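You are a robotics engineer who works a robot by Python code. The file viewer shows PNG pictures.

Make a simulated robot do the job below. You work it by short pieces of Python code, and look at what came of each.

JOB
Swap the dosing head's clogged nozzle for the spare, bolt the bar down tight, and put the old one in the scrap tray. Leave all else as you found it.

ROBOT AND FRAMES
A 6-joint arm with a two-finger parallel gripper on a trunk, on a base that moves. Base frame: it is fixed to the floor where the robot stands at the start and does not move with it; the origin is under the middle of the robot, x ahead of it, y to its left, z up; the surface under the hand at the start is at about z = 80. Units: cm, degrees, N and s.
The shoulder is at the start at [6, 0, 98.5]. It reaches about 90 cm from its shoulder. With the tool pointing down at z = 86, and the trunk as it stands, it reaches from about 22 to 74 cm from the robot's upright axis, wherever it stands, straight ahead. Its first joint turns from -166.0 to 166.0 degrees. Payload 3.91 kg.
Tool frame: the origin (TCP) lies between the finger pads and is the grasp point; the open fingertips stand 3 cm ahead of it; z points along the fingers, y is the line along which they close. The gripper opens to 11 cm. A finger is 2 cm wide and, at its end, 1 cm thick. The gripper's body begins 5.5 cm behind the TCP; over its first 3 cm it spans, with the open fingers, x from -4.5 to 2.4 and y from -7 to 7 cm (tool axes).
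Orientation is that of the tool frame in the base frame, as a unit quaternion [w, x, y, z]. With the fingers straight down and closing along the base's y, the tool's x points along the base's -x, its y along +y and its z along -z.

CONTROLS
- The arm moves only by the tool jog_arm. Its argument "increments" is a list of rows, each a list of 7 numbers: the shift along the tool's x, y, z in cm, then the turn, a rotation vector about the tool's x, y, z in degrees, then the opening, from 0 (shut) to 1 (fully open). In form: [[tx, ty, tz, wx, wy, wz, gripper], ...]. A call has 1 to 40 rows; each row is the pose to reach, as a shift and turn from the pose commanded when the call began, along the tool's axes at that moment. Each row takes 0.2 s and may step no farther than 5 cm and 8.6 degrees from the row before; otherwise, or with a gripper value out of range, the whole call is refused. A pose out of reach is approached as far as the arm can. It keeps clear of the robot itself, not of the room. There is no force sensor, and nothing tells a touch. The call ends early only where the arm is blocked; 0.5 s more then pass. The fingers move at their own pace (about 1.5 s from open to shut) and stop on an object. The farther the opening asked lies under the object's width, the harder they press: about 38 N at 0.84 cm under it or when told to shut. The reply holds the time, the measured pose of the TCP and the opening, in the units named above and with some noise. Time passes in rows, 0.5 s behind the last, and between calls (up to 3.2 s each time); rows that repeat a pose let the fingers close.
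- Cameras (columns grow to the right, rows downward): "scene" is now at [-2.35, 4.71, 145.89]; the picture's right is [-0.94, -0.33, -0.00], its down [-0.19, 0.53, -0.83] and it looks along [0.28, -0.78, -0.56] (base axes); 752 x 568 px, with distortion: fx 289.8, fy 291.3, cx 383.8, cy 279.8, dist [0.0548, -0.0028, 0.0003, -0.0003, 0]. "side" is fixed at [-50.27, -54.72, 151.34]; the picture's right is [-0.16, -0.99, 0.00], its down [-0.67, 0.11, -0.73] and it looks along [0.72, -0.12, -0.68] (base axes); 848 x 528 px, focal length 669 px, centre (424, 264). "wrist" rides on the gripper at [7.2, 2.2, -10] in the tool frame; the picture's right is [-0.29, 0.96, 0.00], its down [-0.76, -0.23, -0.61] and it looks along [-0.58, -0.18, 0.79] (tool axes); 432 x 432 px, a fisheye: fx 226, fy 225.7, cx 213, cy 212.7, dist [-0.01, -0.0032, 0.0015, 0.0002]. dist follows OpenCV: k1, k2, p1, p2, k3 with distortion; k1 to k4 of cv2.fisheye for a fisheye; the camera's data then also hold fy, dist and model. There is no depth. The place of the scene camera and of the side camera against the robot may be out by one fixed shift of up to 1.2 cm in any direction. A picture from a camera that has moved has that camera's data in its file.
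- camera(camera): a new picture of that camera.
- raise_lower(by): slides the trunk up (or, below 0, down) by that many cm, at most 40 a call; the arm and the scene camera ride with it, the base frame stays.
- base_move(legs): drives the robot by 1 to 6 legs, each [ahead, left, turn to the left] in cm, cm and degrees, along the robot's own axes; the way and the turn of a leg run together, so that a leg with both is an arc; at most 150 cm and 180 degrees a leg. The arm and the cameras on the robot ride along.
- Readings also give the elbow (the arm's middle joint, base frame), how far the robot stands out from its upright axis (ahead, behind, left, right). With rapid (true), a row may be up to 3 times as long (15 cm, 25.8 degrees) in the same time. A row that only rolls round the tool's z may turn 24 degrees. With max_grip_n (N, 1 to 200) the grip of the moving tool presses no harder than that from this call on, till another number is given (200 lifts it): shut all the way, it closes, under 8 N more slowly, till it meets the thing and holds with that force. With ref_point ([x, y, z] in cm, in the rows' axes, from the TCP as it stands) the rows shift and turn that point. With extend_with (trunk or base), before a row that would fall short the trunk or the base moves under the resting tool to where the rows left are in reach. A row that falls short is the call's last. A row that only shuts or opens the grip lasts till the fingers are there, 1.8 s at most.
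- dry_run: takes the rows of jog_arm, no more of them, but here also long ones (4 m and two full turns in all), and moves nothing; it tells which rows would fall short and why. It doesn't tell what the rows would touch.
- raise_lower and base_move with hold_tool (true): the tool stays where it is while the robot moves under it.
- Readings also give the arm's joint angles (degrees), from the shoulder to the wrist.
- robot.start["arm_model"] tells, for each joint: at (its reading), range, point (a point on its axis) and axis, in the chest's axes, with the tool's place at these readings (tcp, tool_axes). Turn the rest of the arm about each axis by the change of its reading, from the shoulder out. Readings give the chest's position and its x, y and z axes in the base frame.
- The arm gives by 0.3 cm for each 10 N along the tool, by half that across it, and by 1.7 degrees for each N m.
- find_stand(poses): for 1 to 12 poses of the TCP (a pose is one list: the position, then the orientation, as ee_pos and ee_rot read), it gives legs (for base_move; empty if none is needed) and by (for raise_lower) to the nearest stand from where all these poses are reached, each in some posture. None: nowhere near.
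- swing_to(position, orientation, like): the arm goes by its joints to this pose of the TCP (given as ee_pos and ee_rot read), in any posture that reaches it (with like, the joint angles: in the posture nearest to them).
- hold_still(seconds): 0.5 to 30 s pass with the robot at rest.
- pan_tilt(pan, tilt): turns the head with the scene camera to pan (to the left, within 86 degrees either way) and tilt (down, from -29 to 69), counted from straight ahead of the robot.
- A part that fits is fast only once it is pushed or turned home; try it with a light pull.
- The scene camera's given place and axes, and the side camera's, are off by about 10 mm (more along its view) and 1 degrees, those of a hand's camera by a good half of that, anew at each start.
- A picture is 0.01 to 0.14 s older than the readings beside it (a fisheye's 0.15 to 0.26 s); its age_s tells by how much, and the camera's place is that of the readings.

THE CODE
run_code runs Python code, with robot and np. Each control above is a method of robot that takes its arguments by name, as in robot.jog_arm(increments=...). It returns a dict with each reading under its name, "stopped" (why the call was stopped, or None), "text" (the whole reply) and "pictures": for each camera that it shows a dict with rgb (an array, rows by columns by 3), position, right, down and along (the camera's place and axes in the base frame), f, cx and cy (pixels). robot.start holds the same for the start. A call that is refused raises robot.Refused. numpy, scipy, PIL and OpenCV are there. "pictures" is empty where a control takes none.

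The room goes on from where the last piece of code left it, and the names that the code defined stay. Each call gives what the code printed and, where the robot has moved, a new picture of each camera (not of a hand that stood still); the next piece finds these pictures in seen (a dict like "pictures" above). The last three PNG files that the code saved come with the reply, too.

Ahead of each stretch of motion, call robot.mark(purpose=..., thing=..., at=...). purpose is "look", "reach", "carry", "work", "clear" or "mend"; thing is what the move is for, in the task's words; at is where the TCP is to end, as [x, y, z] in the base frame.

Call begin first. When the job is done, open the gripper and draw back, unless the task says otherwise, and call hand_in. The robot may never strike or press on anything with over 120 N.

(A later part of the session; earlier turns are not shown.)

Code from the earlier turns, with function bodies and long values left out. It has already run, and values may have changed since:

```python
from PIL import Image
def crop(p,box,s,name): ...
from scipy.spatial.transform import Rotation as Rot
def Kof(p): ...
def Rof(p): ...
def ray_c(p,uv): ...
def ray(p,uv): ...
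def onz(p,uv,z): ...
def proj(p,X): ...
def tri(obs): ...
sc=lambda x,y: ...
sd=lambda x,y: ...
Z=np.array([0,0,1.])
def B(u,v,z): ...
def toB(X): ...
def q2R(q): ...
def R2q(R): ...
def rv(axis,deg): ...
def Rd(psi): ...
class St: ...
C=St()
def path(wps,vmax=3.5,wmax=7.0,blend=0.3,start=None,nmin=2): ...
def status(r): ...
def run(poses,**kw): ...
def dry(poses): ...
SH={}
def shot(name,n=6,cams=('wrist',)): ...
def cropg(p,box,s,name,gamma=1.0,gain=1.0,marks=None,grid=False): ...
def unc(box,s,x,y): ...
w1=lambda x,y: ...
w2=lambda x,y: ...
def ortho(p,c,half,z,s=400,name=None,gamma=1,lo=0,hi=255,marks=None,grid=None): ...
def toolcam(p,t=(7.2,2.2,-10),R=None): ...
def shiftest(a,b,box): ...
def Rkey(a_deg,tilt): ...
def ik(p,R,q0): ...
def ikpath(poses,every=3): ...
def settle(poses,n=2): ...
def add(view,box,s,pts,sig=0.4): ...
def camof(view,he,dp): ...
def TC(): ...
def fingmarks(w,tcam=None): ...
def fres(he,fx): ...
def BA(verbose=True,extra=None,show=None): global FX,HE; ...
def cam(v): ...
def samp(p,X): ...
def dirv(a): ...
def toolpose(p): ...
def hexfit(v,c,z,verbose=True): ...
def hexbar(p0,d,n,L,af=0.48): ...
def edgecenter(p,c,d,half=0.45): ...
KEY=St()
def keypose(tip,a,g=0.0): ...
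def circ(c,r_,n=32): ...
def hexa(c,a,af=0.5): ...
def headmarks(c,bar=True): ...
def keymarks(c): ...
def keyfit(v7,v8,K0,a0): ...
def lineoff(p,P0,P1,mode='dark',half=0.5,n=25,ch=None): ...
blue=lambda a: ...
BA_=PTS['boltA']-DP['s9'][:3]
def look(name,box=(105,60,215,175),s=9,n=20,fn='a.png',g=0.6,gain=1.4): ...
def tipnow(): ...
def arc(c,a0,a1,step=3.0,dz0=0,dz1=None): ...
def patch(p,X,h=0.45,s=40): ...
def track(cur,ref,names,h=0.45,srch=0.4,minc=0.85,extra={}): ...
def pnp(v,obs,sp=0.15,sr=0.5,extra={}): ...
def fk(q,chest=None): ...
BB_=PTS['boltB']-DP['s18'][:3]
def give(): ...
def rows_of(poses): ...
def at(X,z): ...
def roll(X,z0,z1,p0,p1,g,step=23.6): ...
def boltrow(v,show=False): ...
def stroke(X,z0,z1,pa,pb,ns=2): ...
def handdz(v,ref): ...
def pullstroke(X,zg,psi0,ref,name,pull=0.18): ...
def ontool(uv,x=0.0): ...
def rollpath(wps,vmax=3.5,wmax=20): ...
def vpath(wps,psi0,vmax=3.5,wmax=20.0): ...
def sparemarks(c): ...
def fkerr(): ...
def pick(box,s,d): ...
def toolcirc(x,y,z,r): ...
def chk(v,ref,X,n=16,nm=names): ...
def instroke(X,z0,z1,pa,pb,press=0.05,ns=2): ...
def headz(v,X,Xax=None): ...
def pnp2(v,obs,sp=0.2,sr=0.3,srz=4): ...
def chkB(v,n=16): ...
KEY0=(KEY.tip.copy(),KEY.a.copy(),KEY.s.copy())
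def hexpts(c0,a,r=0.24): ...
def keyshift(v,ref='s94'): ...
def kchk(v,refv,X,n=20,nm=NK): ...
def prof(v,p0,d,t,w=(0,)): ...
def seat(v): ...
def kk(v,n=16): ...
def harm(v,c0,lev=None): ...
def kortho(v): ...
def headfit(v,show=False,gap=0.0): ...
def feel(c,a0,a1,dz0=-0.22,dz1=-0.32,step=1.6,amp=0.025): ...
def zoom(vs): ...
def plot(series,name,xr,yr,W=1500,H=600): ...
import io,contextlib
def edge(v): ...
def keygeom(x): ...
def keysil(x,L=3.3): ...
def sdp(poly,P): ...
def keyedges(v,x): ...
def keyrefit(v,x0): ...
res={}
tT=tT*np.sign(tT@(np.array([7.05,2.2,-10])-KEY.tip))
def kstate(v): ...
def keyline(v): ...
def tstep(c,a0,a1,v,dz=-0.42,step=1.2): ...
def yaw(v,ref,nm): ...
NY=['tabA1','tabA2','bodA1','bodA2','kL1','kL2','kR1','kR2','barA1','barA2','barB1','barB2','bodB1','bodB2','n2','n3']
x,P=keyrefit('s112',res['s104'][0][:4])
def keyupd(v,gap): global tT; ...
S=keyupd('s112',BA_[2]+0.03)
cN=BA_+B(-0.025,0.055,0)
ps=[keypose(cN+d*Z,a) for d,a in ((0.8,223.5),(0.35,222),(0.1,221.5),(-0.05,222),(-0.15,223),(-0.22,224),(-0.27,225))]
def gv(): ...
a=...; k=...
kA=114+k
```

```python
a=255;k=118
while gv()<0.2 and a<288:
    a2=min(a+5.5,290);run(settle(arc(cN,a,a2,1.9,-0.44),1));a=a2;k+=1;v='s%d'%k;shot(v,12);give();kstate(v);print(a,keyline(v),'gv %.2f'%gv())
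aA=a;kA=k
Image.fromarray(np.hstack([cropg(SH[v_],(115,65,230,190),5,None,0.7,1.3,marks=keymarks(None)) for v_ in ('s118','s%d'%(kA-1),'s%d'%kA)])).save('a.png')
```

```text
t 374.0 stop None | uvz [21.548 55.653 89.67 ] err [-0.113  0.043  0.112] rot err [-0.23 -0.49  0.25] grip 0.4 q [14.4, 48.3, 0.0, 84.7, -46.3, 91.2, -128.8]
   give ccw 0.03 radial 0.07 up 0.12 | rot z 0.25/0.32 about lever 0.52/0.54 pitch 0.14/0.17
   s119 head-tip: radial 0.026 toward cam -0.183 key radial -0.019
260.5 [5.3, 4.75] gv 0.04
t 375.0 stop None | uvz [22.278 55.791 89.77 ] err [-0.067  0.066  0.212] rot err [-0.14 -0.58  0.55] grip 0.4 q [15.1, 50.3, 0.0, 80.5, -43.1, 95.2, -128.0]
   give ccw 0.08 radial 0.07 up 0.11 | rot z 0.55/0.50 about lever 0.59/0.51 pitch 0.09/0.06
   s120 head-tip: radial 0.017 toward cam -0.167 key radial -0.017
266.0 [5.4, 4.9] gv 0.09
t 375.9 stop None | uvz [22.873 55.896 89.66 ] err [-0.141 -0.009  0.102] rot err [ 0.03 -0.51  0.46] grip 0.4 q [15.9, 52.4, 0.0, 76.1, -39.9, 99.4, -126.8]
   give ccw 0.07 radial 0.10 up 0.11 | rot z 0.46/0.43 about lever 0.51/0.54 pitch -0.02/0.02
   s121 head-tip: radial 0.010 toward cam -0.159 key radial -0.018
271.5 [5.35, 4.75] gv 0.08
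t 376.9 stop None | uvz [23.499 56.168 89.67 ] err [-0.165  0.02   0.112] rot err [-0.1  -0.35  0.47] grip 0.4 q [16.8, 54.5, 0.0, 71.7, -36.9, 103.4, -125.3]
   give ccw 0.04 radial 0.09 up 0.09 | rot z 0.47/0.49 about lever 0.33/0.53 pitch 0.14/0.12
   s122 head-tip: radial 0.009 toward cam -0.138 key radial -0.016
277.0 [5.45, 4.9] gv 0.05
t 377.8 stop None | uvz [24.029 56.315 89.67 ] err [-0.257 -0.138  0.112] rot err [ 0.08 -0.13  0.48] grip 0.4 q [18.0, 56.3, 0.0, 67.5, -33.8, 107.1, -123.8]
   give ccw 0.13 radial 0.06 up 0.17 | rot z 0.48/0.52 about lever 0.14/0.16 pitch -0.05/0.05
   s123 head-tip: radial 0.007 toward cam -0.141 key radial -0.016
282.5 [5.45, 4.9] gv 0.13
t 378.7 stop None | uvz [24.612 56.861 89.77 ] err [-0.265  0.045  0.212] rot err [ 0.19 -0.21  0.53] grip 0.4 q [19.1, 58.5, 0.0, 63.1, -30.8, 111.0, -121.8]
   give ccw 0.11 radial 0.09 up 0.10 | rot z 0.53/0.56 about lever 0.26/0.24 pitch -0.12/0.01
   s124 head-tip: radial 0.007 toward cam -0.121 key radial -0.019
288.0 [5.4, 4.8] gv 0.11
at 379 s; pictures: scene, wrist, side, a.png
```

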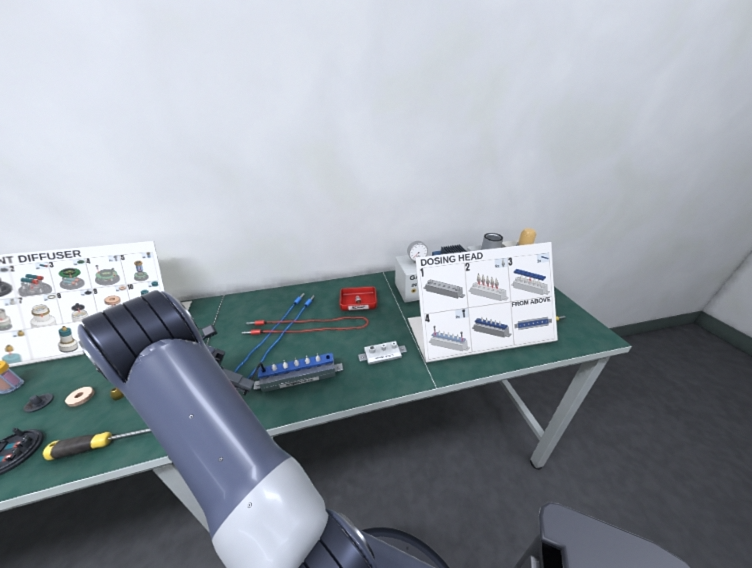

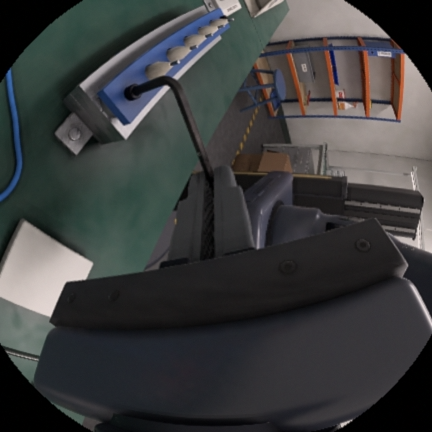

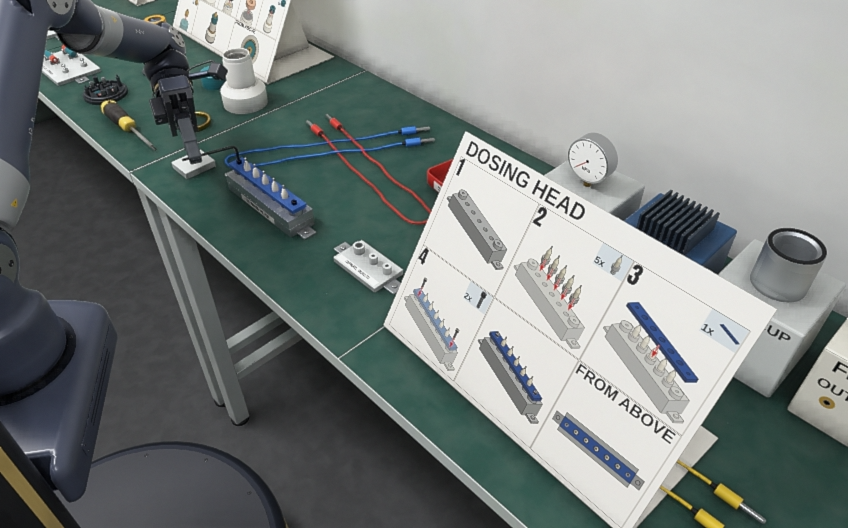

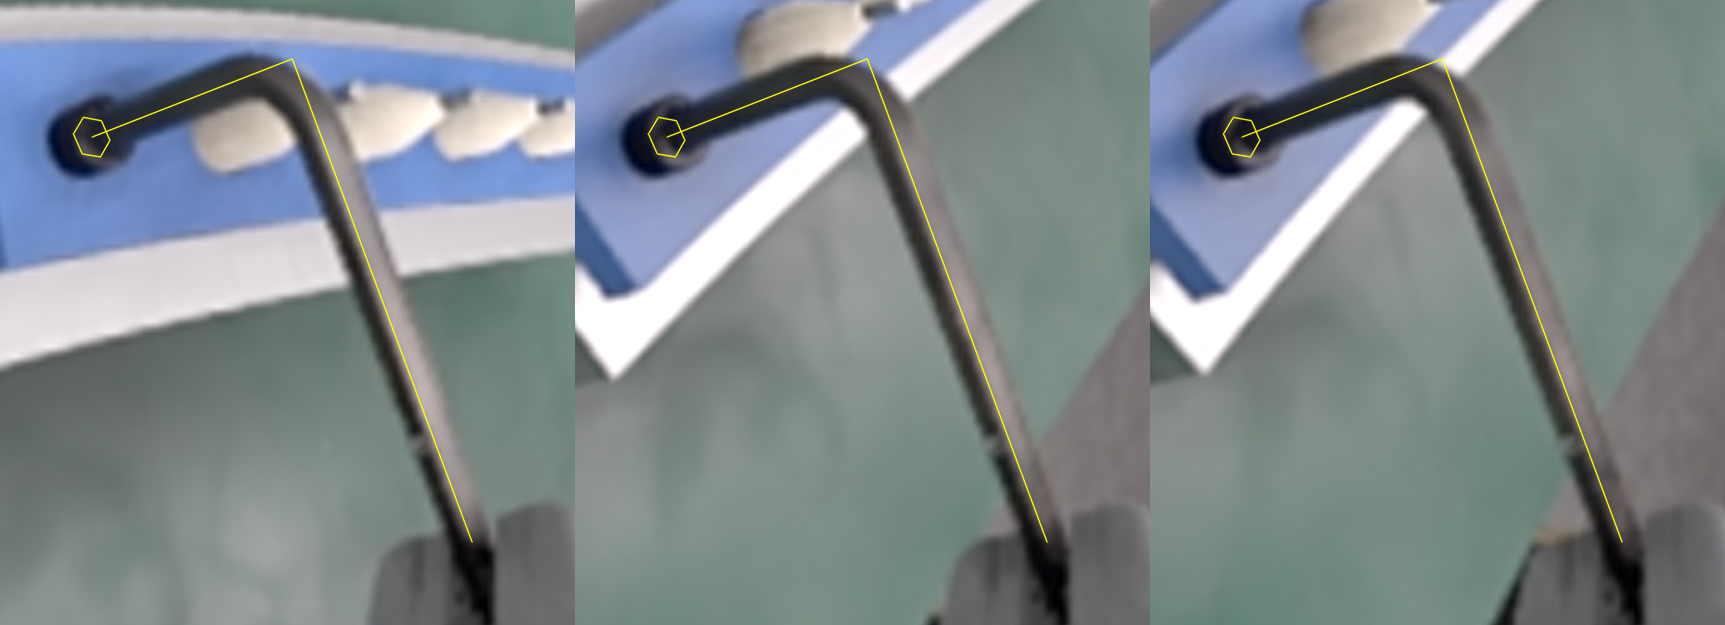

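```python
def gvs(v):
    p=SH[v];pf,Rf=fk(p['q']);a=p['cR']@KEY0[1];t=np.cross(Z,a);gp=np.array([0,0,2.33]);ab=toB(a)
    e=np.degrees(Rot.from_matrix(Rf@p['cR'].T).as_rotvec());e2=np.degrees(Rot.from_matrix(p['eR']@p['cR'].T).as_rotvec())
    d=(pf+Rf@gp)-(p['cp']+p['cR']@gp);d2=(p['ee']+p['eR']@gp)-(p['cp']+p['cR']@gp)
    print('%5s a %.0f  ccw fk %5.2f ee %5.2f | rot z fk %5.2f ee %5.2f | up %.2f lever %.2f'%(v,np.degrees(np.arctan2(ab[1],ab[0]))%360,d@t,d2@t,e[2],e2[2],d[2]-0.16,e[:]@a),keyline(v))
for i in list(range(9,25))+[94]+list(range(104,125)): gvs('s%d'%i)
```

```text
s9 a 252  ccw fk  0.03 ee  0.20 | rot z fk -0.01 ee  0.04 | up -0.01 lever 0.12 [4.8, 4.6]
  s10 a 252  ccw fk  0.03 ee  0.13 | rot z fk -0.28 ee -0.08 | up 0.03 lever 0.29 [4.4, 4.45]
  s11 a 261  ccw fk -0.00 ee  0.13 | rot z fk -0.02 ee -0.09 | up 0.01 lever 0.41 [4.2, 4.45]
  s12 a 241  ccw fk  0.04 ee  0.26 | rot z fk -0.18 ee -0.08 | up 0.05 lever -0.16 [4.55, 4.55]
  s13 a 241  ccw fk  0.03 ee  0.05 | rot z fk -0.18 ee -0.09 | up 0.15 lever 0.04 [4.25, 4.45]
  s14 a 231  ccw fk -0.03 ee  0.24 | rot z fk -0.06 ee -0.07 | up 0.06 lever 0.22 [3.6, 3.9]
  s15 a 216  ccw fk  0.00 ee  0.18 | rot z fk  0.02 ee -0.11 | up 0.12 lever 0.19 [4.45, 4.45]
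  s16 a 199  ccw fk  0.05 ee  0.05 | rot z fk  0.08 ee  0.02 | up 0.12 lever -0.04 [4.2, 4.6]
  s17 a 255  ccw fk -0.03 ee  0.22 | rot z fk  0.18 ee  0.19 | up 0.02 lever 0.20 [4.85, 4.55]
  s18 a 268  ccw fk -0.02 ee  0.04 | rot z fk  0.11 ee  0.14 | up -0.00 lever 0.26 [4.8, 4.55]
  s19 a 256  ccw fk -0.05 ee  0.09 | rot z fk -0.28 ee -0.17 | up -0.01 lever 0.25 [4.25, 4.45]
  s20 a 249  ccw fk -0.07 ee  0.11 | rot z fk -0.08 ee -0.08 | up 0.07 lever 0.31 [3.75, 4.25]
  s21 a 241  ccw fk -0.06 ee  0.13 | rot z fk -0.24 ee -0.29 | up 0.12 lever 0.31 [4.1, 4.45]
  s22 a 226  ccw fk -0.02 ee  0.18 | rot z fk -0.16 ee -0.11 | up 0.07 lever -0.05 [4.25, 4.35]
  s23 a 207  ccw fk -0.08 ee  0.12 | rot z fk -0.16 ee -0.28 | up 0.00 lever 0.05 [4.5, 4.4]
  s24 a 207  ccw fk -0.12 ee  0.04 | rot z fk -0.16 ee -0.18 | up -0.03 lever 0.07 [4.75, 4.7]
  s94 a 203  ccw fk -0.04 ee  0.00 | rot z fk  0.08 ee  0.08 | up 0.03 lever 0.11 [4.75, 4.75]
 s104 a 218  ccw fk -0.05 ee  0.08 | rot z fk -0.16 ee -0.21 | up 0.00 lever 0.08 [5.15, 4.6]
 s105 a 231  ccw fk -0.07 ee  0.13 | rot z fk  0.03 ee  0.11 | up 0.06 lever 0.13 [4.8, 4.5]
 s106 a 247  ccw fk -0.08 ee -0.03 | rot z fk -0.15 ee -0.19 | up 0.10 lever 0.29 [4.2, 4.3]
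 s107 a 263  ccw fk -0.08 ee  0.03 | rot z fk -0.11 ee -0.06 | up 0.15 lever 0.21 [4.2, 4.1]
 s108 a 277  ccw fk -0.06 ee  0.04 | rot z fk -0.05 ee -0.00 | up 0.03 lever 0.02 [5.05, 4.65]
 s109 a 285  ccw fk  0.04 ee  0.09 | rot z fk  0.15 ee  0.11 | up 0.13 lever 0.27 [5.25, 4.9]
 s110 a 288  ccw fk  0.02 ee  0.14 | rot z fk  0.04 ee -0.11 | up 0.07 lever -0.01 [5.35, 4.75]
 s111 a 292  ccw fk  0.07 ee  0.14 | rot z fk  0.30 ee  0.16 | up 0.04 lever 0.28 [5.25, 4.8]
 s112 a 227  ccw fk -0.14 ee -0.07 | rot z fk -0.04 ee -0.11 | up 0.01 lever -0.04 [5.25, 4.9]
 s113 a 227  ccw fk -0.02 ee  0.18 | rot z fk -0.11 ee -0.20 | up 0.00 lever -0.01 [5.05, 4.6]
 s114 a 237  ccw fk  0.01 ee  0.49 | rot z fk  0.58 ee  0.46 | up 0.07 lever 0.36 [5.2, 4.8]
 s115 a 242  ccw fk  0.02 ee  0.22 | rot z fk  0.15 ee  0.23 | up 0.13 lever 0.23 [5.05, 4.7]
 s116 a 247  ccw fk -0.00 ee  0.17 | rot z fk  0.02 ee  0.06 | up 0.14 lever 0.39 [5.15, 4.75]
 s117 a 252  ccw fk  0.05 ee  0.23 | rot z fk  0.17 ee  0.24 | up 0.18 lever 0.33 [5.2, 4.65]
 s118 a 257  ccw fk -0.01 ee  0.27 | rot z fk  0.27 ee  0.20 | up 0.11 lever 0.52 [5.25, 4.65]
 s119 a 262  ccw fk  0.04 ee  0.13 | rot z fk  0.32 ee  0.25 | up 0.14 lever 0.54 [5.3, 4.75]
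 s120 a 268  ccw fk  0.10 ee  0.08 | rot z fk  0.50 ee  0.55 | up 0.12 lever 0.52 [5.4, 4.9]
 s121 a 273  ccw fk  0.09 ee  0.15 | rot z fk  0.43 ee  0.46 | up 0.12 lever 0.55 [5.35, 4.75]
 s122 a 279  ccw fk  0.06 ee  0.17 | rot z fk  0.49 ee  0.47 | up 0.11 lever 0.54 [5.45, 4.9]
 s123 a 284  ccw fk  0.13 ee  0.29 | rot z fk  0.52 ee  0.48 | up 0.18 lever 0.17 [5.45, 4.9]
 s124 a 290  ccw fk  0.11 ee  0.24 | rot z fk  0.56 ee  0.53 | up 0.11 lever 0.25 [5.4, 4.8]
at 379 s; pictures: none, as the robot has not moved
```

```python
robot.mark(purpose="work",thing="bolt",at=keypose(cN-0.3*Z,222)[0].round(2).tolist())
ps=[keypose(cN+d*Z,a) for d,a in ((-0.38,285.5),(-0.3,283),(-0.05,282.5),(0.3,282),(0.65,279))]+arc(cN,279,228,7.3,0.8,0.8)
ps+=[keypose(cN+d*Z,a) for d,a in ((0.7,222.5),(0.4,219.5),(0.12,218.5),(-0.05,219),(-0.15,220),(-0.22,221),(-0.28,222))]
run(settle(ps,2));shot('s125',16);tipnow();give();kstate('s125');print(keyline('s125'));zoom(['s105','s113','s125'])
```

```text
t 383.0 stop None | uvz [16.959 56.661 89.94 ] err [-0.049  0.026  0.222] rot err [-0.37  0.11 -0.09] grip 0.39 q [16.2, 35.1, 0.0, 112.0, -77.4, 62.2, -128.9]
   fk tip-cmd [ 0.13 -0.12  0.38] rot [-0.32  0.1  -0.09]
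   give ccw -0.19 radial 0.00 up 0.17 | rot z -0.09/-0.09 about lever 0.20/0.17 pitch 0.33/0.29
   s125 head-tip: radial 0.016 toward cam -0.107 key radial -0.039
[5.1, 4.55]
at 383 s; pictures: scene, wrist, side, a.png
```

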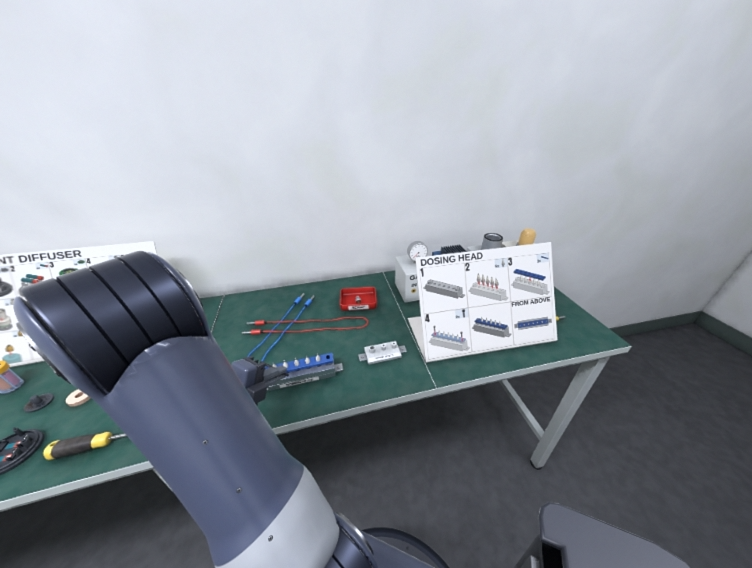

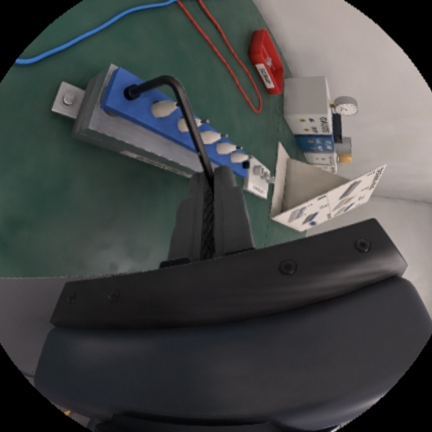

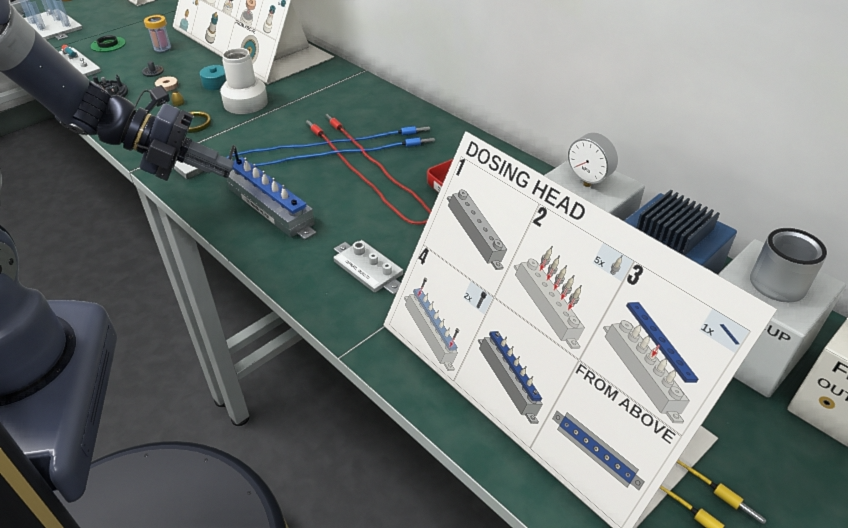

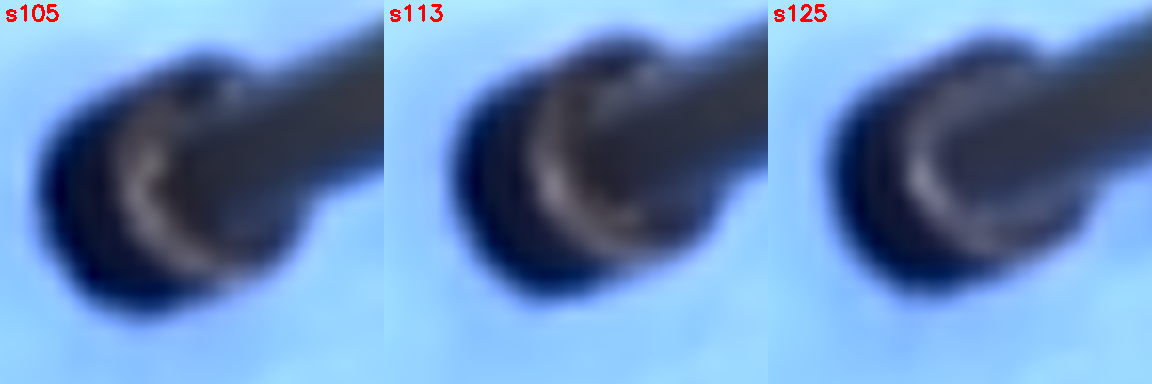

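```python
tw=C.R@tT;c2=cN-0.15*tw
robot.mark(purpose="mend",thing="hex key",at=keypose(c2-0.3*Z,223)[0].round(2).tolist())
ps=[keypose(cN-0.05*tw+0.05*Z,222),keypose(c2+0.1*Z,221),keypose(c2-0.05*Z,220.5),keypose(c2-0.17*Z,221.3),keypose(c2-0.27*Z,222.5)]
run(settle(ps,2));shot('s126',16);tipnow();give();kstate('s126');print(keyline('s126'));zoom(['s105','s113','s126'])
```

```text
t 384.5 stop None | uvz [16.952 56.814 89.82 ] err [-0.01   0.1    0.096] rot err [-0.31 -0.22  0.24] grip 0.41 q [16.4, 35.4, 0.0, 111.8, -77.5, 62.3, -128.9]
   fk tip-cmd [ 0.1  -0.09  0.27] rot [-0.31 -0.08  0.24]
   give ccw -0.13 radial 0.01 up 0.08 | rot z 0.24/0.24 about lever 0.38/0.28 pitch 0.04/0.15
   s126 head-tip: radial 0.015 toward cam -0.076 key radial -0.034
[5.3, 4.65]
at 385 s; pictures: scene, wrist, side, a.png
```

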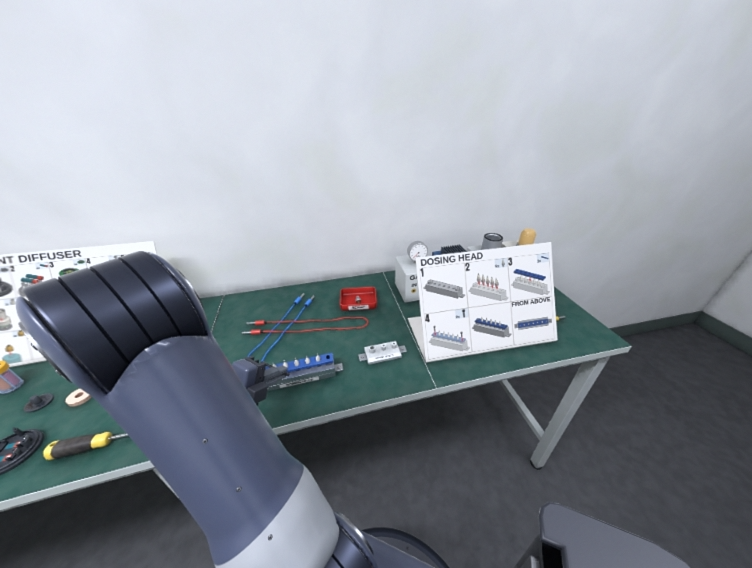

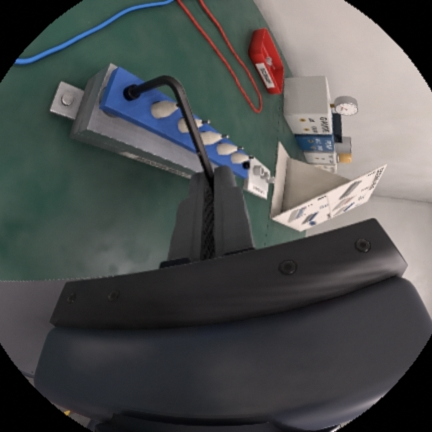

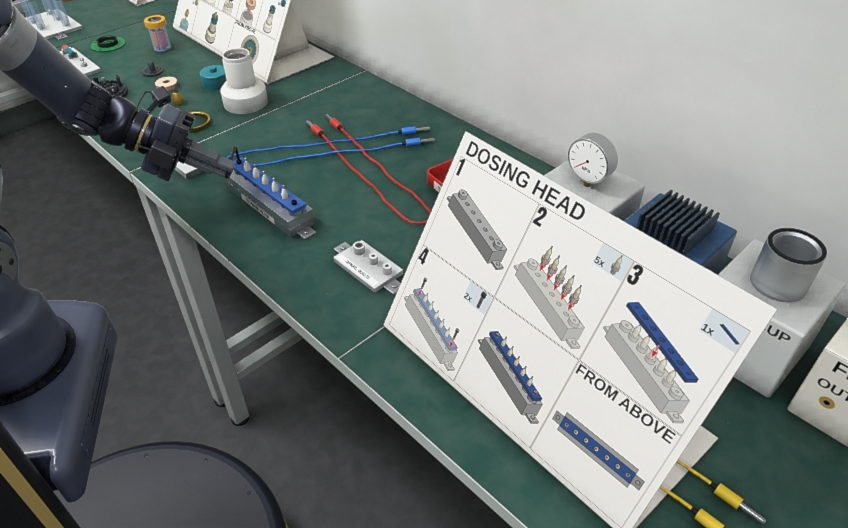

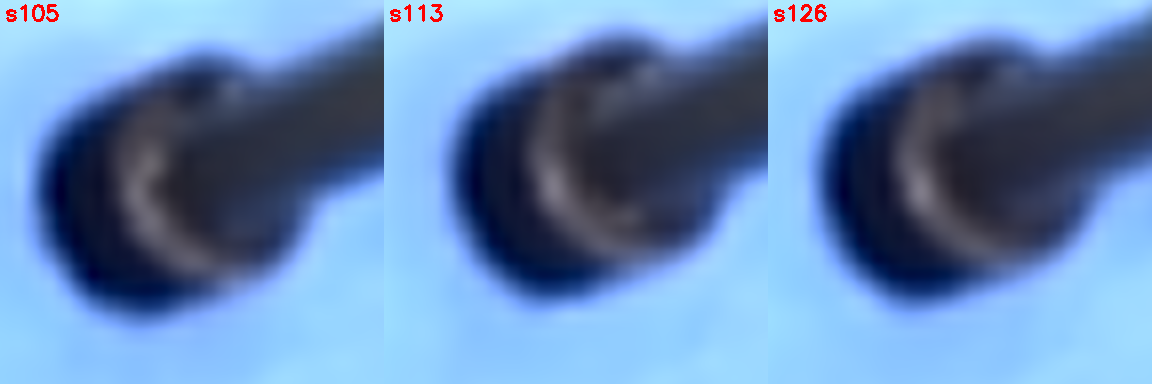

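```python
robot.mark(purpose="work",thing="bolt",at=keypose(c2-0.35*Z,216)[0].round(2).tolist())
run(settle(arc(c2,222.5,215.5,1.4,-0.3,-0.36),2));shot('s127',16);tipnow();give();kstate('s127');print(keyline('s127'));zoom(['s126','s127','s114'])
```

```text
t 386.5 stop None | uvz [16.292 57.173 89.68 ] err [ 0.056 -0.042  0.046] rot err [-0.13  0.07 -0.07] grip 0.41 q [18.6, 33.9, 0.0, 115.7, -86.0, 57.2, -127.1]
   fk tip-cmd [ 0.1  -0.09  0.14] rot [-0.13 -0.03  0.03]
   give ccw -0.14 radial -0.02 up -0.03 | rot z -0.07/0.03 about lever 0.07/0.12 pitch 0.13/0.05
   s127 head-tip: radial 0.014 toward cam -0.214 key radial -0.026
[5.25, 4.85]
at 387 s; pictures: scene, wrist, side, a.png
```

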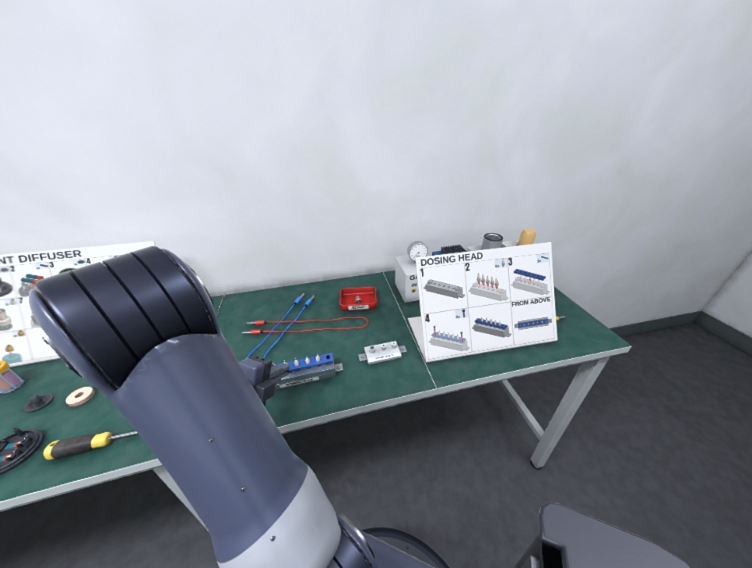

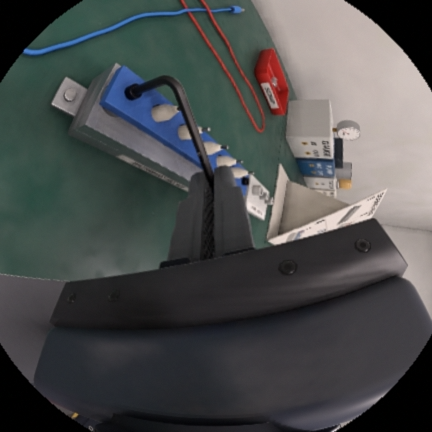

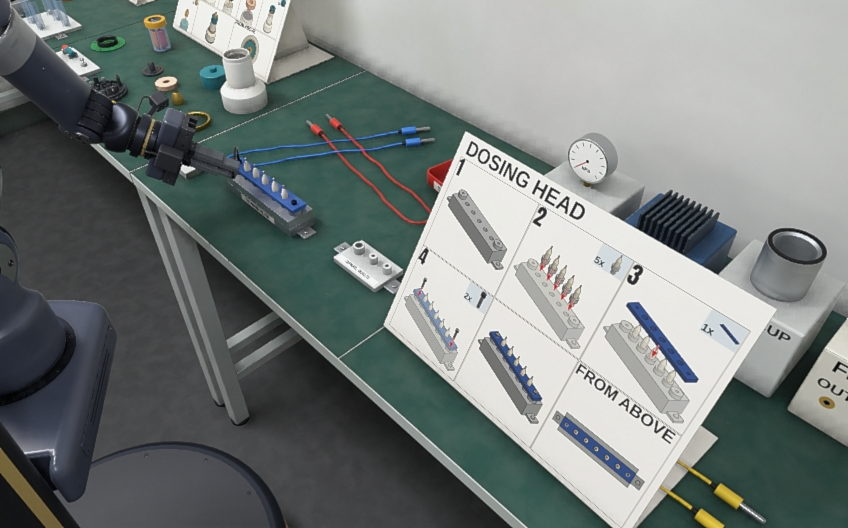

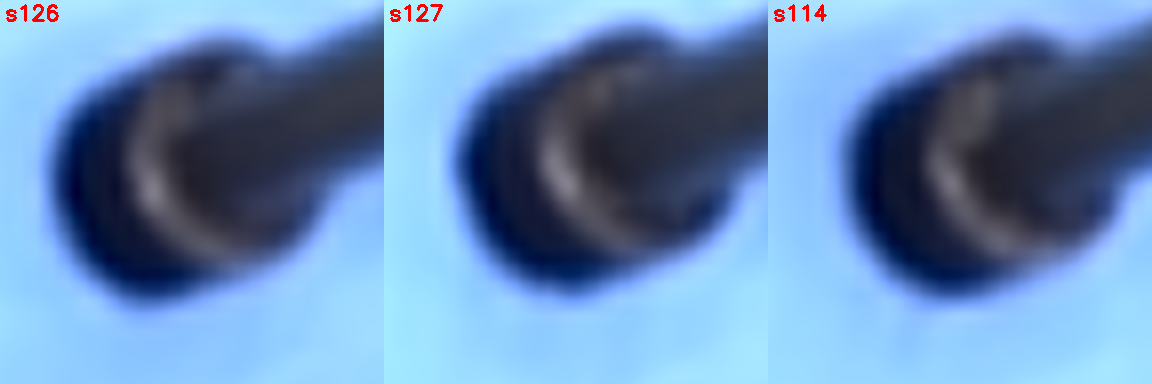

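```python
KEY.tip=KEY.tip+0.12*tT-0.04*KEY.s
print(toB(C.p+C.R@KEY.tip-cN))
def rz():
    pf,Rf=fk(C.last['joint angles']);return np.degrees(Rot.from_matrix(Rf@C.R.T).as_rotvec())[2]
robot.mark(purpose="work",thing="bolt",at=keypose(cN-0.44*Z,270)[0].round(2).tolist())
run([keypose(cN-0.4*Z,216),keypose(cN-0.46*Z,217.5)]+settle(arc(cN,217.5,231,2.3,-0.46),1));a=231;k=128;shot('s128',12);give();kstate('s128');print(a,keyline('s128'),'gv %.2f'%gv())
while gv()<0.24 and rz()<1.1 and a<286:
    a2=min(a+7,289);run(settle(arc(cN,a,a2,2.4,-0.45),1));a=a2;k+=1;v='s%d'%k;shot(v,12);give();kstate(v);print(a,keyline(v),'gv %.2f'%gv())
aA=a;kA=k
Image.fromarray(np.hstack([cropg(SH[v_],(115,65,230,190),5,None,0.7,1.3,marks=keymarks(None)) for v_ in ('s127','s128','s%d'%kA)])).save('a.png')
```

```text
[-0.031  0.014 -0.321]
t 388.4 stop None | uvz [17.697 56.258 89.71 ] err [-0.226  0.066  0.215] rot err [-0.25 -0.3   0.31] grip 0.38 q [14.8, 38.3, 0.0, 106.4, -68.9, 68.6, -129.9]
   give ccw 0.03 radial 0.04 up 0.10 | rot z 0.31/0.34 about lever 0.39/0.48 pitch 0.01/-0.05
   s128 head-tip: radial 0.019 toward cam -0.250 key radial -0.043
231 [4.5, 4.1] gv 0.04
t 389.3 stop None | uvz [18.505 56.037 89.65 ] err [-0.243  0.146  0.145] rot err [-0.22 -0.55  0.35] grip 0.39 q [14.0, 40.6, 0.0, 101.5, -62.6, 74.0, -130.4]
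   give ccw 0.03 radial -0.01 up 0.10 | rot z 0.35/0.39 about lever 0.58/0.63 pitch -0.10/-0.09
   s129 head-tip: radial 0.013 toward cam -0.194 key radial -0.057
238 [5.1, 3.9] gv 0.04
t 390.3 stop None | uvz [19.383 55.766 89.73 ] err [-0.221  0.075  0.225] rot err [ 0.19 -0.38  0.55] grip 0.39 q [13.8, 42.8, 0.0, 96.5, -56.8, 79.2, -130.7]
   give ccw 0.04 radial 0.03 up 0.11 | rot z 0.55/0.41 about lever 0.27/0.39 pitch -0.33/-0.22
   s130 head-tip: radial 0.008 toward cam -0.166 key radial -0.053
245 [5.2, 4.25] gv 0.05
t 391.3 stop None | uvz [20.308 55.638 89.64 ] err [-0.169  0.04   0.135] rot err [-0.04 -0.51  0.54] grip 0.42 q [13.9, 45.3, 0.0, 91.4, -52.0, 84.5, -130.1]
   give ccw 0.06 radial 0.04 up 0.08 | rot z 0.54/0.57 about lever 0.50/0.58 pitch -0.12/-0.15
   s131 head-tip: radial 0.016 toward cam -0.159 key radial -0.057
252 [5.5, 4.5] gv 0.07
t 392.2 stop None | uvz [21.102 55.771 89.64 ] err [-0.253  0.159  0.135] rot err [ 0.11 -0.58  0.38] grip 0.42 q [14.5, 47.7, 0.0, 86.0, -47.2, 89.8, -129.4]
   give ccw 0.08 radial 0.06 up 0.11 | rot z 0.38/0.38 about lever 0.54/0.34 pitch -0.22/-0.15
   s132 head-tip: radial 0.009 toward cam -0.159 key radial -0.052
259 [5.45, 4.25] gv 0.09
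t 393.3 stop None | uvz [22.112 55.785 89.56 ] err [-0.113  0.053  0.055] rot err [ 0.22 -0.33  0.11] grip 0.42 q [15.3, 50.4, 0.0, 80.3, -42.9, 95.3, -128.3]
   give ccw 0.03 radial 0.03 up 0.12 | rot z 0.11/0.26 about lever 0.31/0.40 pitch -0.24/-0.24
   s133 head-tip: radial 0.001 toward cam -0.142 key radial -0.048
266 [5.5, 4.25] gv 0.04
t 394.4 stop None | uvz [22.778 55.964 89.72 ] err [-0.296  0.006  0.215] rot err [ 0.53 -0.64  0.55] grip 0.42 q [16.4, 53.0, 0.0, 75.0, -39.1, 100.5, -127.0]
   give ccw 0.16 radial 0.06 up 0.12 | rot z 0.55/0.48 about lever 0.66/0.62 pitch -0.50/-0.54
   s134 head-tip: radial -0.010 toward cam -0.047 key radial -0.049
273 [6.0, 4.6] gv 0.18
t 395.5 stop None | uvz [22.953 56.291 89.71 ] err [-0.936  0.005  0.205] rot err [ 1.43 -1.41  1.1 ] grip 0.45 q [17.9, 55.8, 0.0, 70.1, -36.1, 105.8, -125.6]
   give ccw 0.72 radial 0.01 up 0.07 | rot z 1.10/0.92 about lever 1.63/1.83 pitch -1.16/-1.12
   s135 head-tip: radial -0.055 toward cam 0.591 key radial 0.021
280 [2.35, 6.95] gv 0.75
at 396 s; pictures: scene, wrist, side, a.png
```

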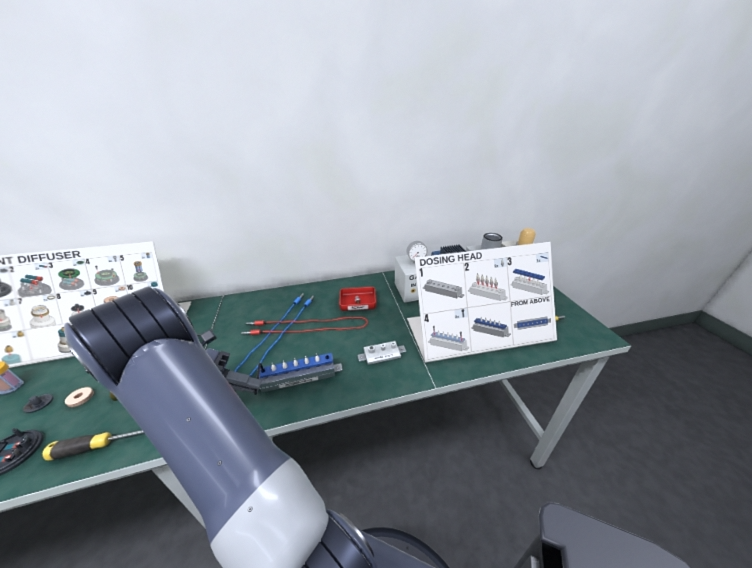

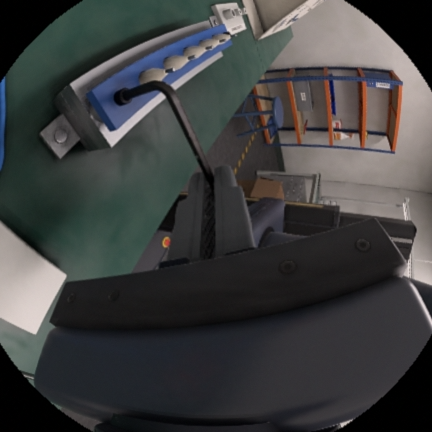

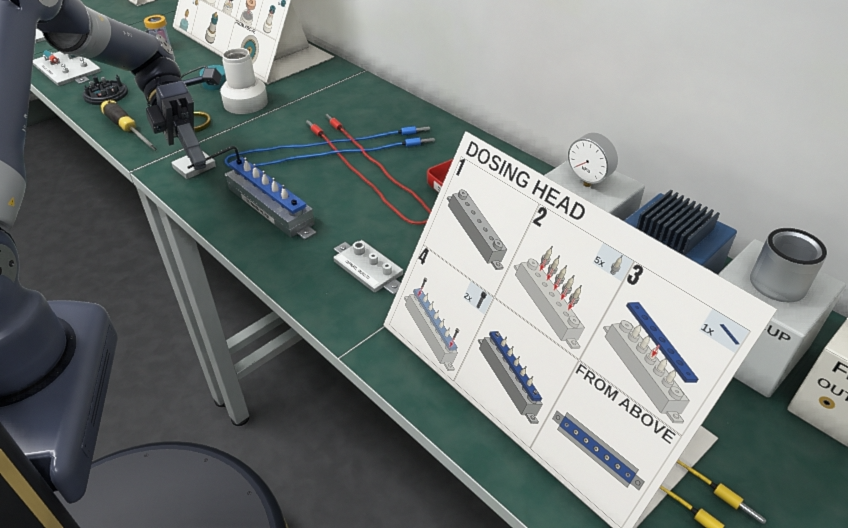

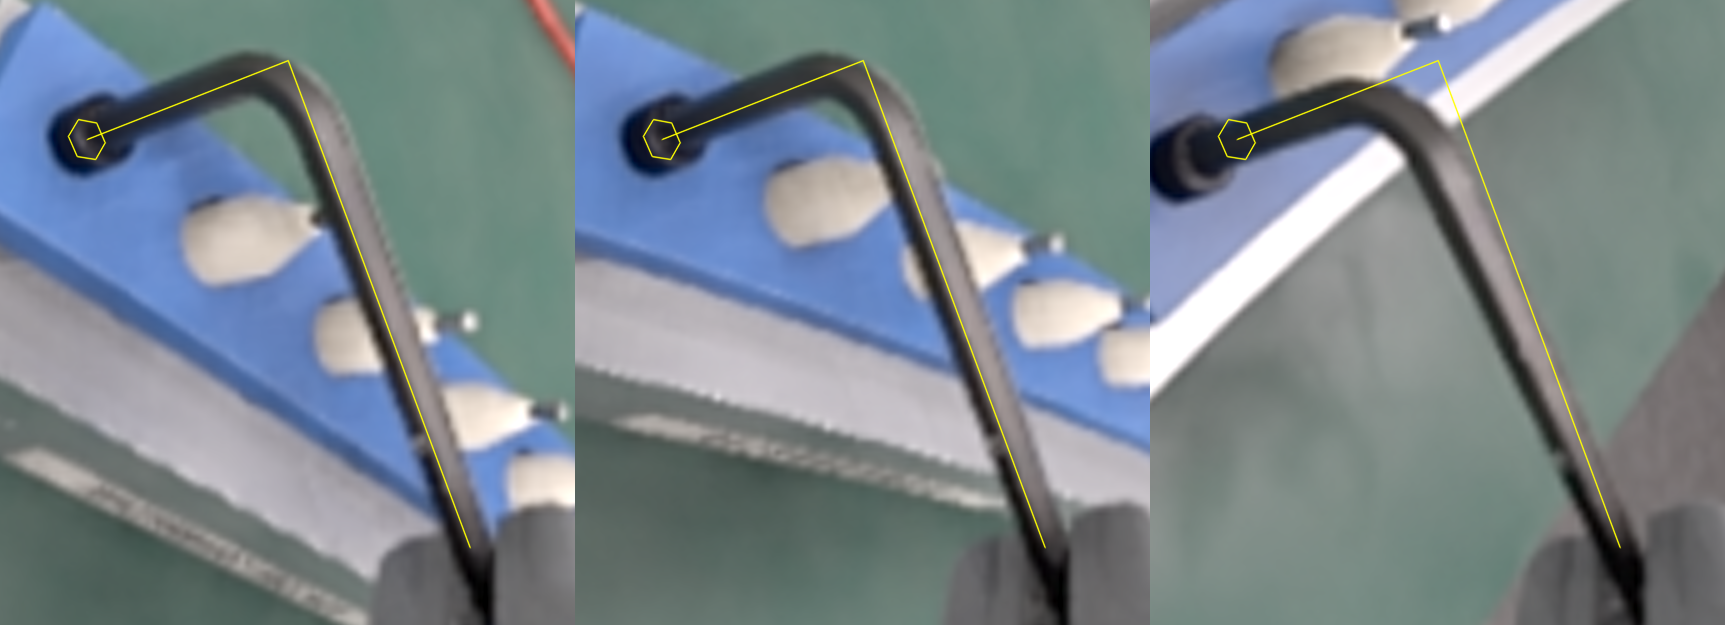

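```python
robot.mark(purpose="clear",thing="bolt",at=keypose(cN+1.3*Z,266)[0].round(2).tolist())
run(settle(arc(cN,280,266,2.4,-0.44,-0.38),1));shot('s136',12);give();kstate('s136');print(keyline('s136'),'gv %.2f'%gv())
Image.fromarray(np.hstack([cropg(SH[v_],(115,65,230,190),5,None,0.7,1.3,marks=keymarks(None)) for v_ in ('s133','s136')])).save('a.png')
```

```text
t 397.1 stop None | uvz [22.025 55.629 89.67 ] err [-0.2   -0.104  0.095] rot err [-0.05 -0.14 -0.26] grip 0.42 q [15.3, 50.5, 0.0, 80.2, -42.5, 95.4, -127.8]
   give ccw -0.03 radial 0.12 up -0.04 | rot z -0.26/-0.29 about lever 0.14/0.25 pitch 0.04/-0.02
   s136 head-tip: radial -0.008 toward cam -0.280 key radial -0.106
[4.65, 3.8] gv -0.03
at 397 s; pictures: scene, wrist, side, a.png
```

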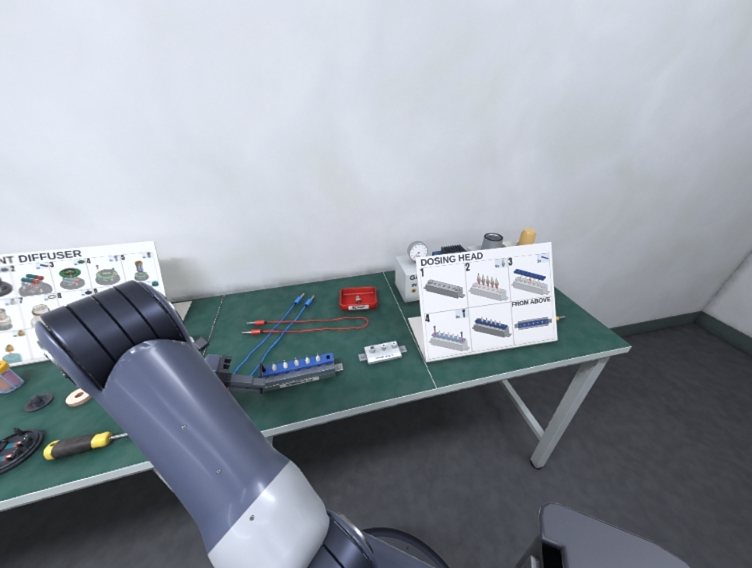

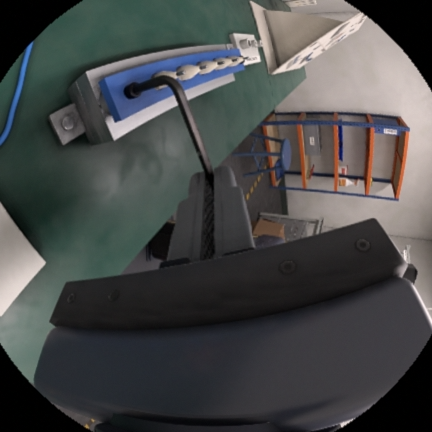

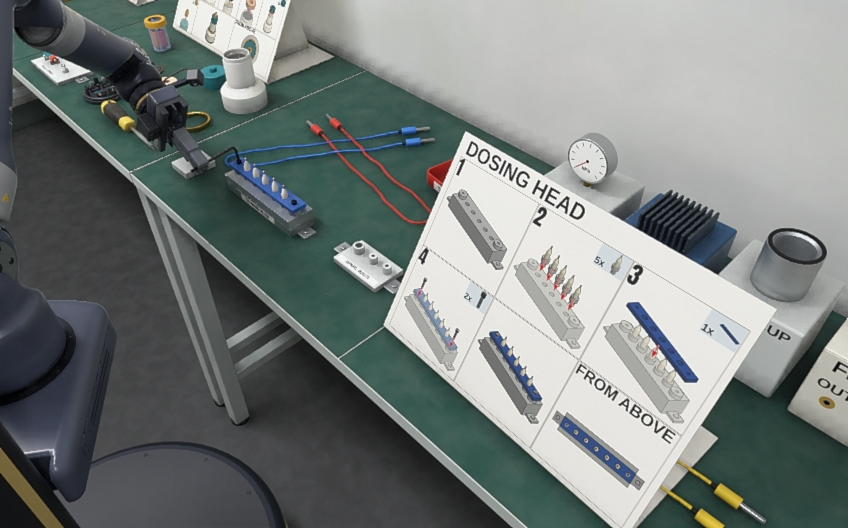

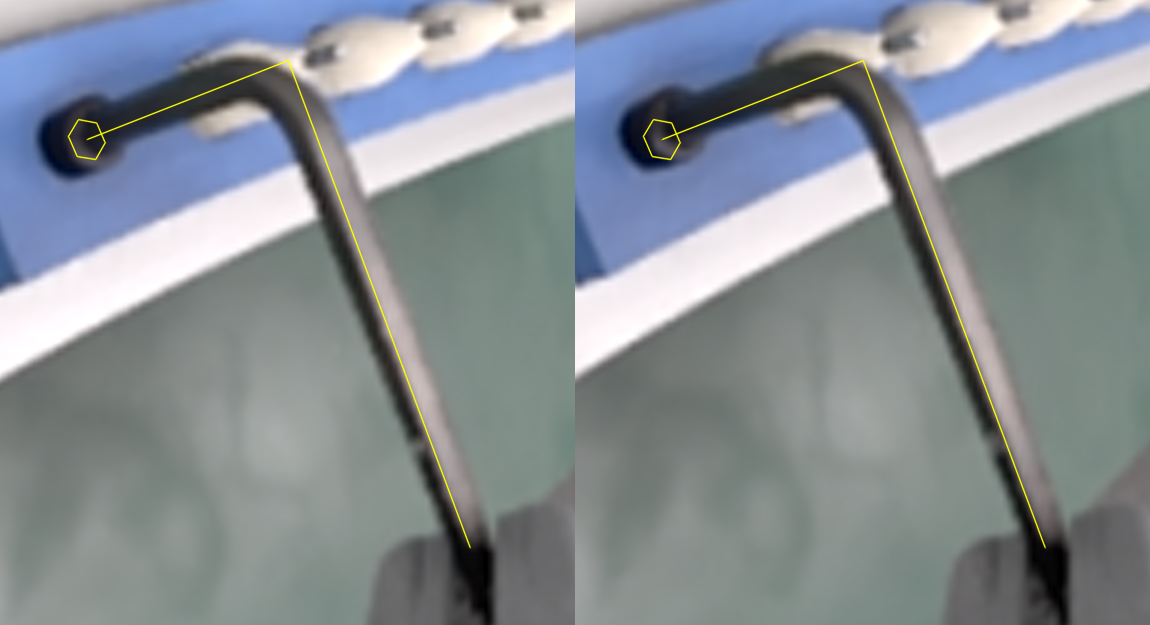

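```python
cB=BB_+B(-0.025,0.05,0)
run([keypose(cN+d*Z,266) for d in (-0.2,0.15,0.7)])
hovB=keypose(cB+1.2*Z,209)
wps=[keypose(cN+B(0,-0.6,2.4),264)+(1.5,),keypose(B(17,60.6,88.5),255),keypose(B(7.5,60.8,88.5),226),keypose(cB+B(0,-0.2,2.4),213),hovB+(1.0,)]
ps=path(wps,2.6,7.0);print(len(ps));Q=ikpath(ps,3)
print([tuple(toB(p[0]+p[1]@KEY.tip).round(1).tolist()) for p in ps])
robot.mark(purpose="carry",thing="hex key",at=hovB[0].round(2).tolist())
run(settle(ps,2));tipnow();shot('s137',24)
x,P=keyrefit('s137',res['s112'][0][:4]+np.array([0,0.01,0.08,0]));res['s137']=(x,P)
S=keyupd('s137',BB_[2]+0.03);print(toB(S-BB_))
Image.fromarray(np.hstack([cropg(SH[v],(108,68,200,130),10,None,0.7,1.4,marks=[np.r_[p,p[:1]] for p in keysil(res[v][0])]+list(res[v][1])) for v in ('s112','s137')])).save('a.png')
```

```text
t 398.0 stop None | uvz [22.296 55.924 90.66 ] err [0.07  0.191 0.005] rot err [0.   0.14 0.12] grip 0.42 q [15.3, 49.2, 0.0, 79.9, -42.6, 96.1, -129.0]
13
0 [22.1 55.5 91.3] [  15.   48.   81.  -43.   96. -129.] 0.0
3 [16.6 53.5 92.9] [  17.   38.   98.  -52.   85. -131.] 0.0
6 [ 9.1 54.1 92.9] [  25.   29.  115.  -71.   67. -132.] 0.0
9 [ 2.  55.8 92.6] [  42.   23.  126. -103.   47. -127.] 0.0
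12 [-0.7 57.7 91.2] [  54.   25.  128. -132.   40. -114.] 0.0
min [  15.   23.   81. -132.   40. -132.] max [  54.   48.  128.  -43.   96. -114.] maxstep [ 7.  4.  7. 16.  7.  5.]
[(20.8, 62.5, 86.9), (20.2, 62.0, 87.9), (18.5, 61.3, 88.3), (16.7, 60.7, 88.5), (14.9, 60.8, 88.5), (13.1, 60.9, 88.5), (11.3, 60.9, 88.5), (9.4, 60.9, 88.5), (7.6, 61.0, 88.5), (6.1, 61.7, 88.2), (4.8, 62.4, 87.9), (4.4, 62.7, 87.2), (4.4, 62.8, 86.8)]
t 401.3 stop None | uvz [-0.922 57.731 91.22 ] err [-0.212  0.005  0.063] rot err [-0.04  0.09 -0.1 ] grip 0.37 q [53.9, 25.0, 0.0, 128.2, -131.6, 39.5, -114.4]
   fk tip-cmd [ 0.06 -0.11  0.13] rot [-0.05  0.04  0.02]
s137 roll 1.1 thy 5.1 dx 0.061 dy 0.001 bias -0.22 rms 0.75 n 32
tip change [ 0.109  0.059 -0.112] cmd tip [ 4.561 62.758 86.861]
socket (commanded frame) [ 4.389 62.809 85.586]
[-0.066  0.1    0.029]
at 401 s; pictures: scene, wrist, side, a.png
```

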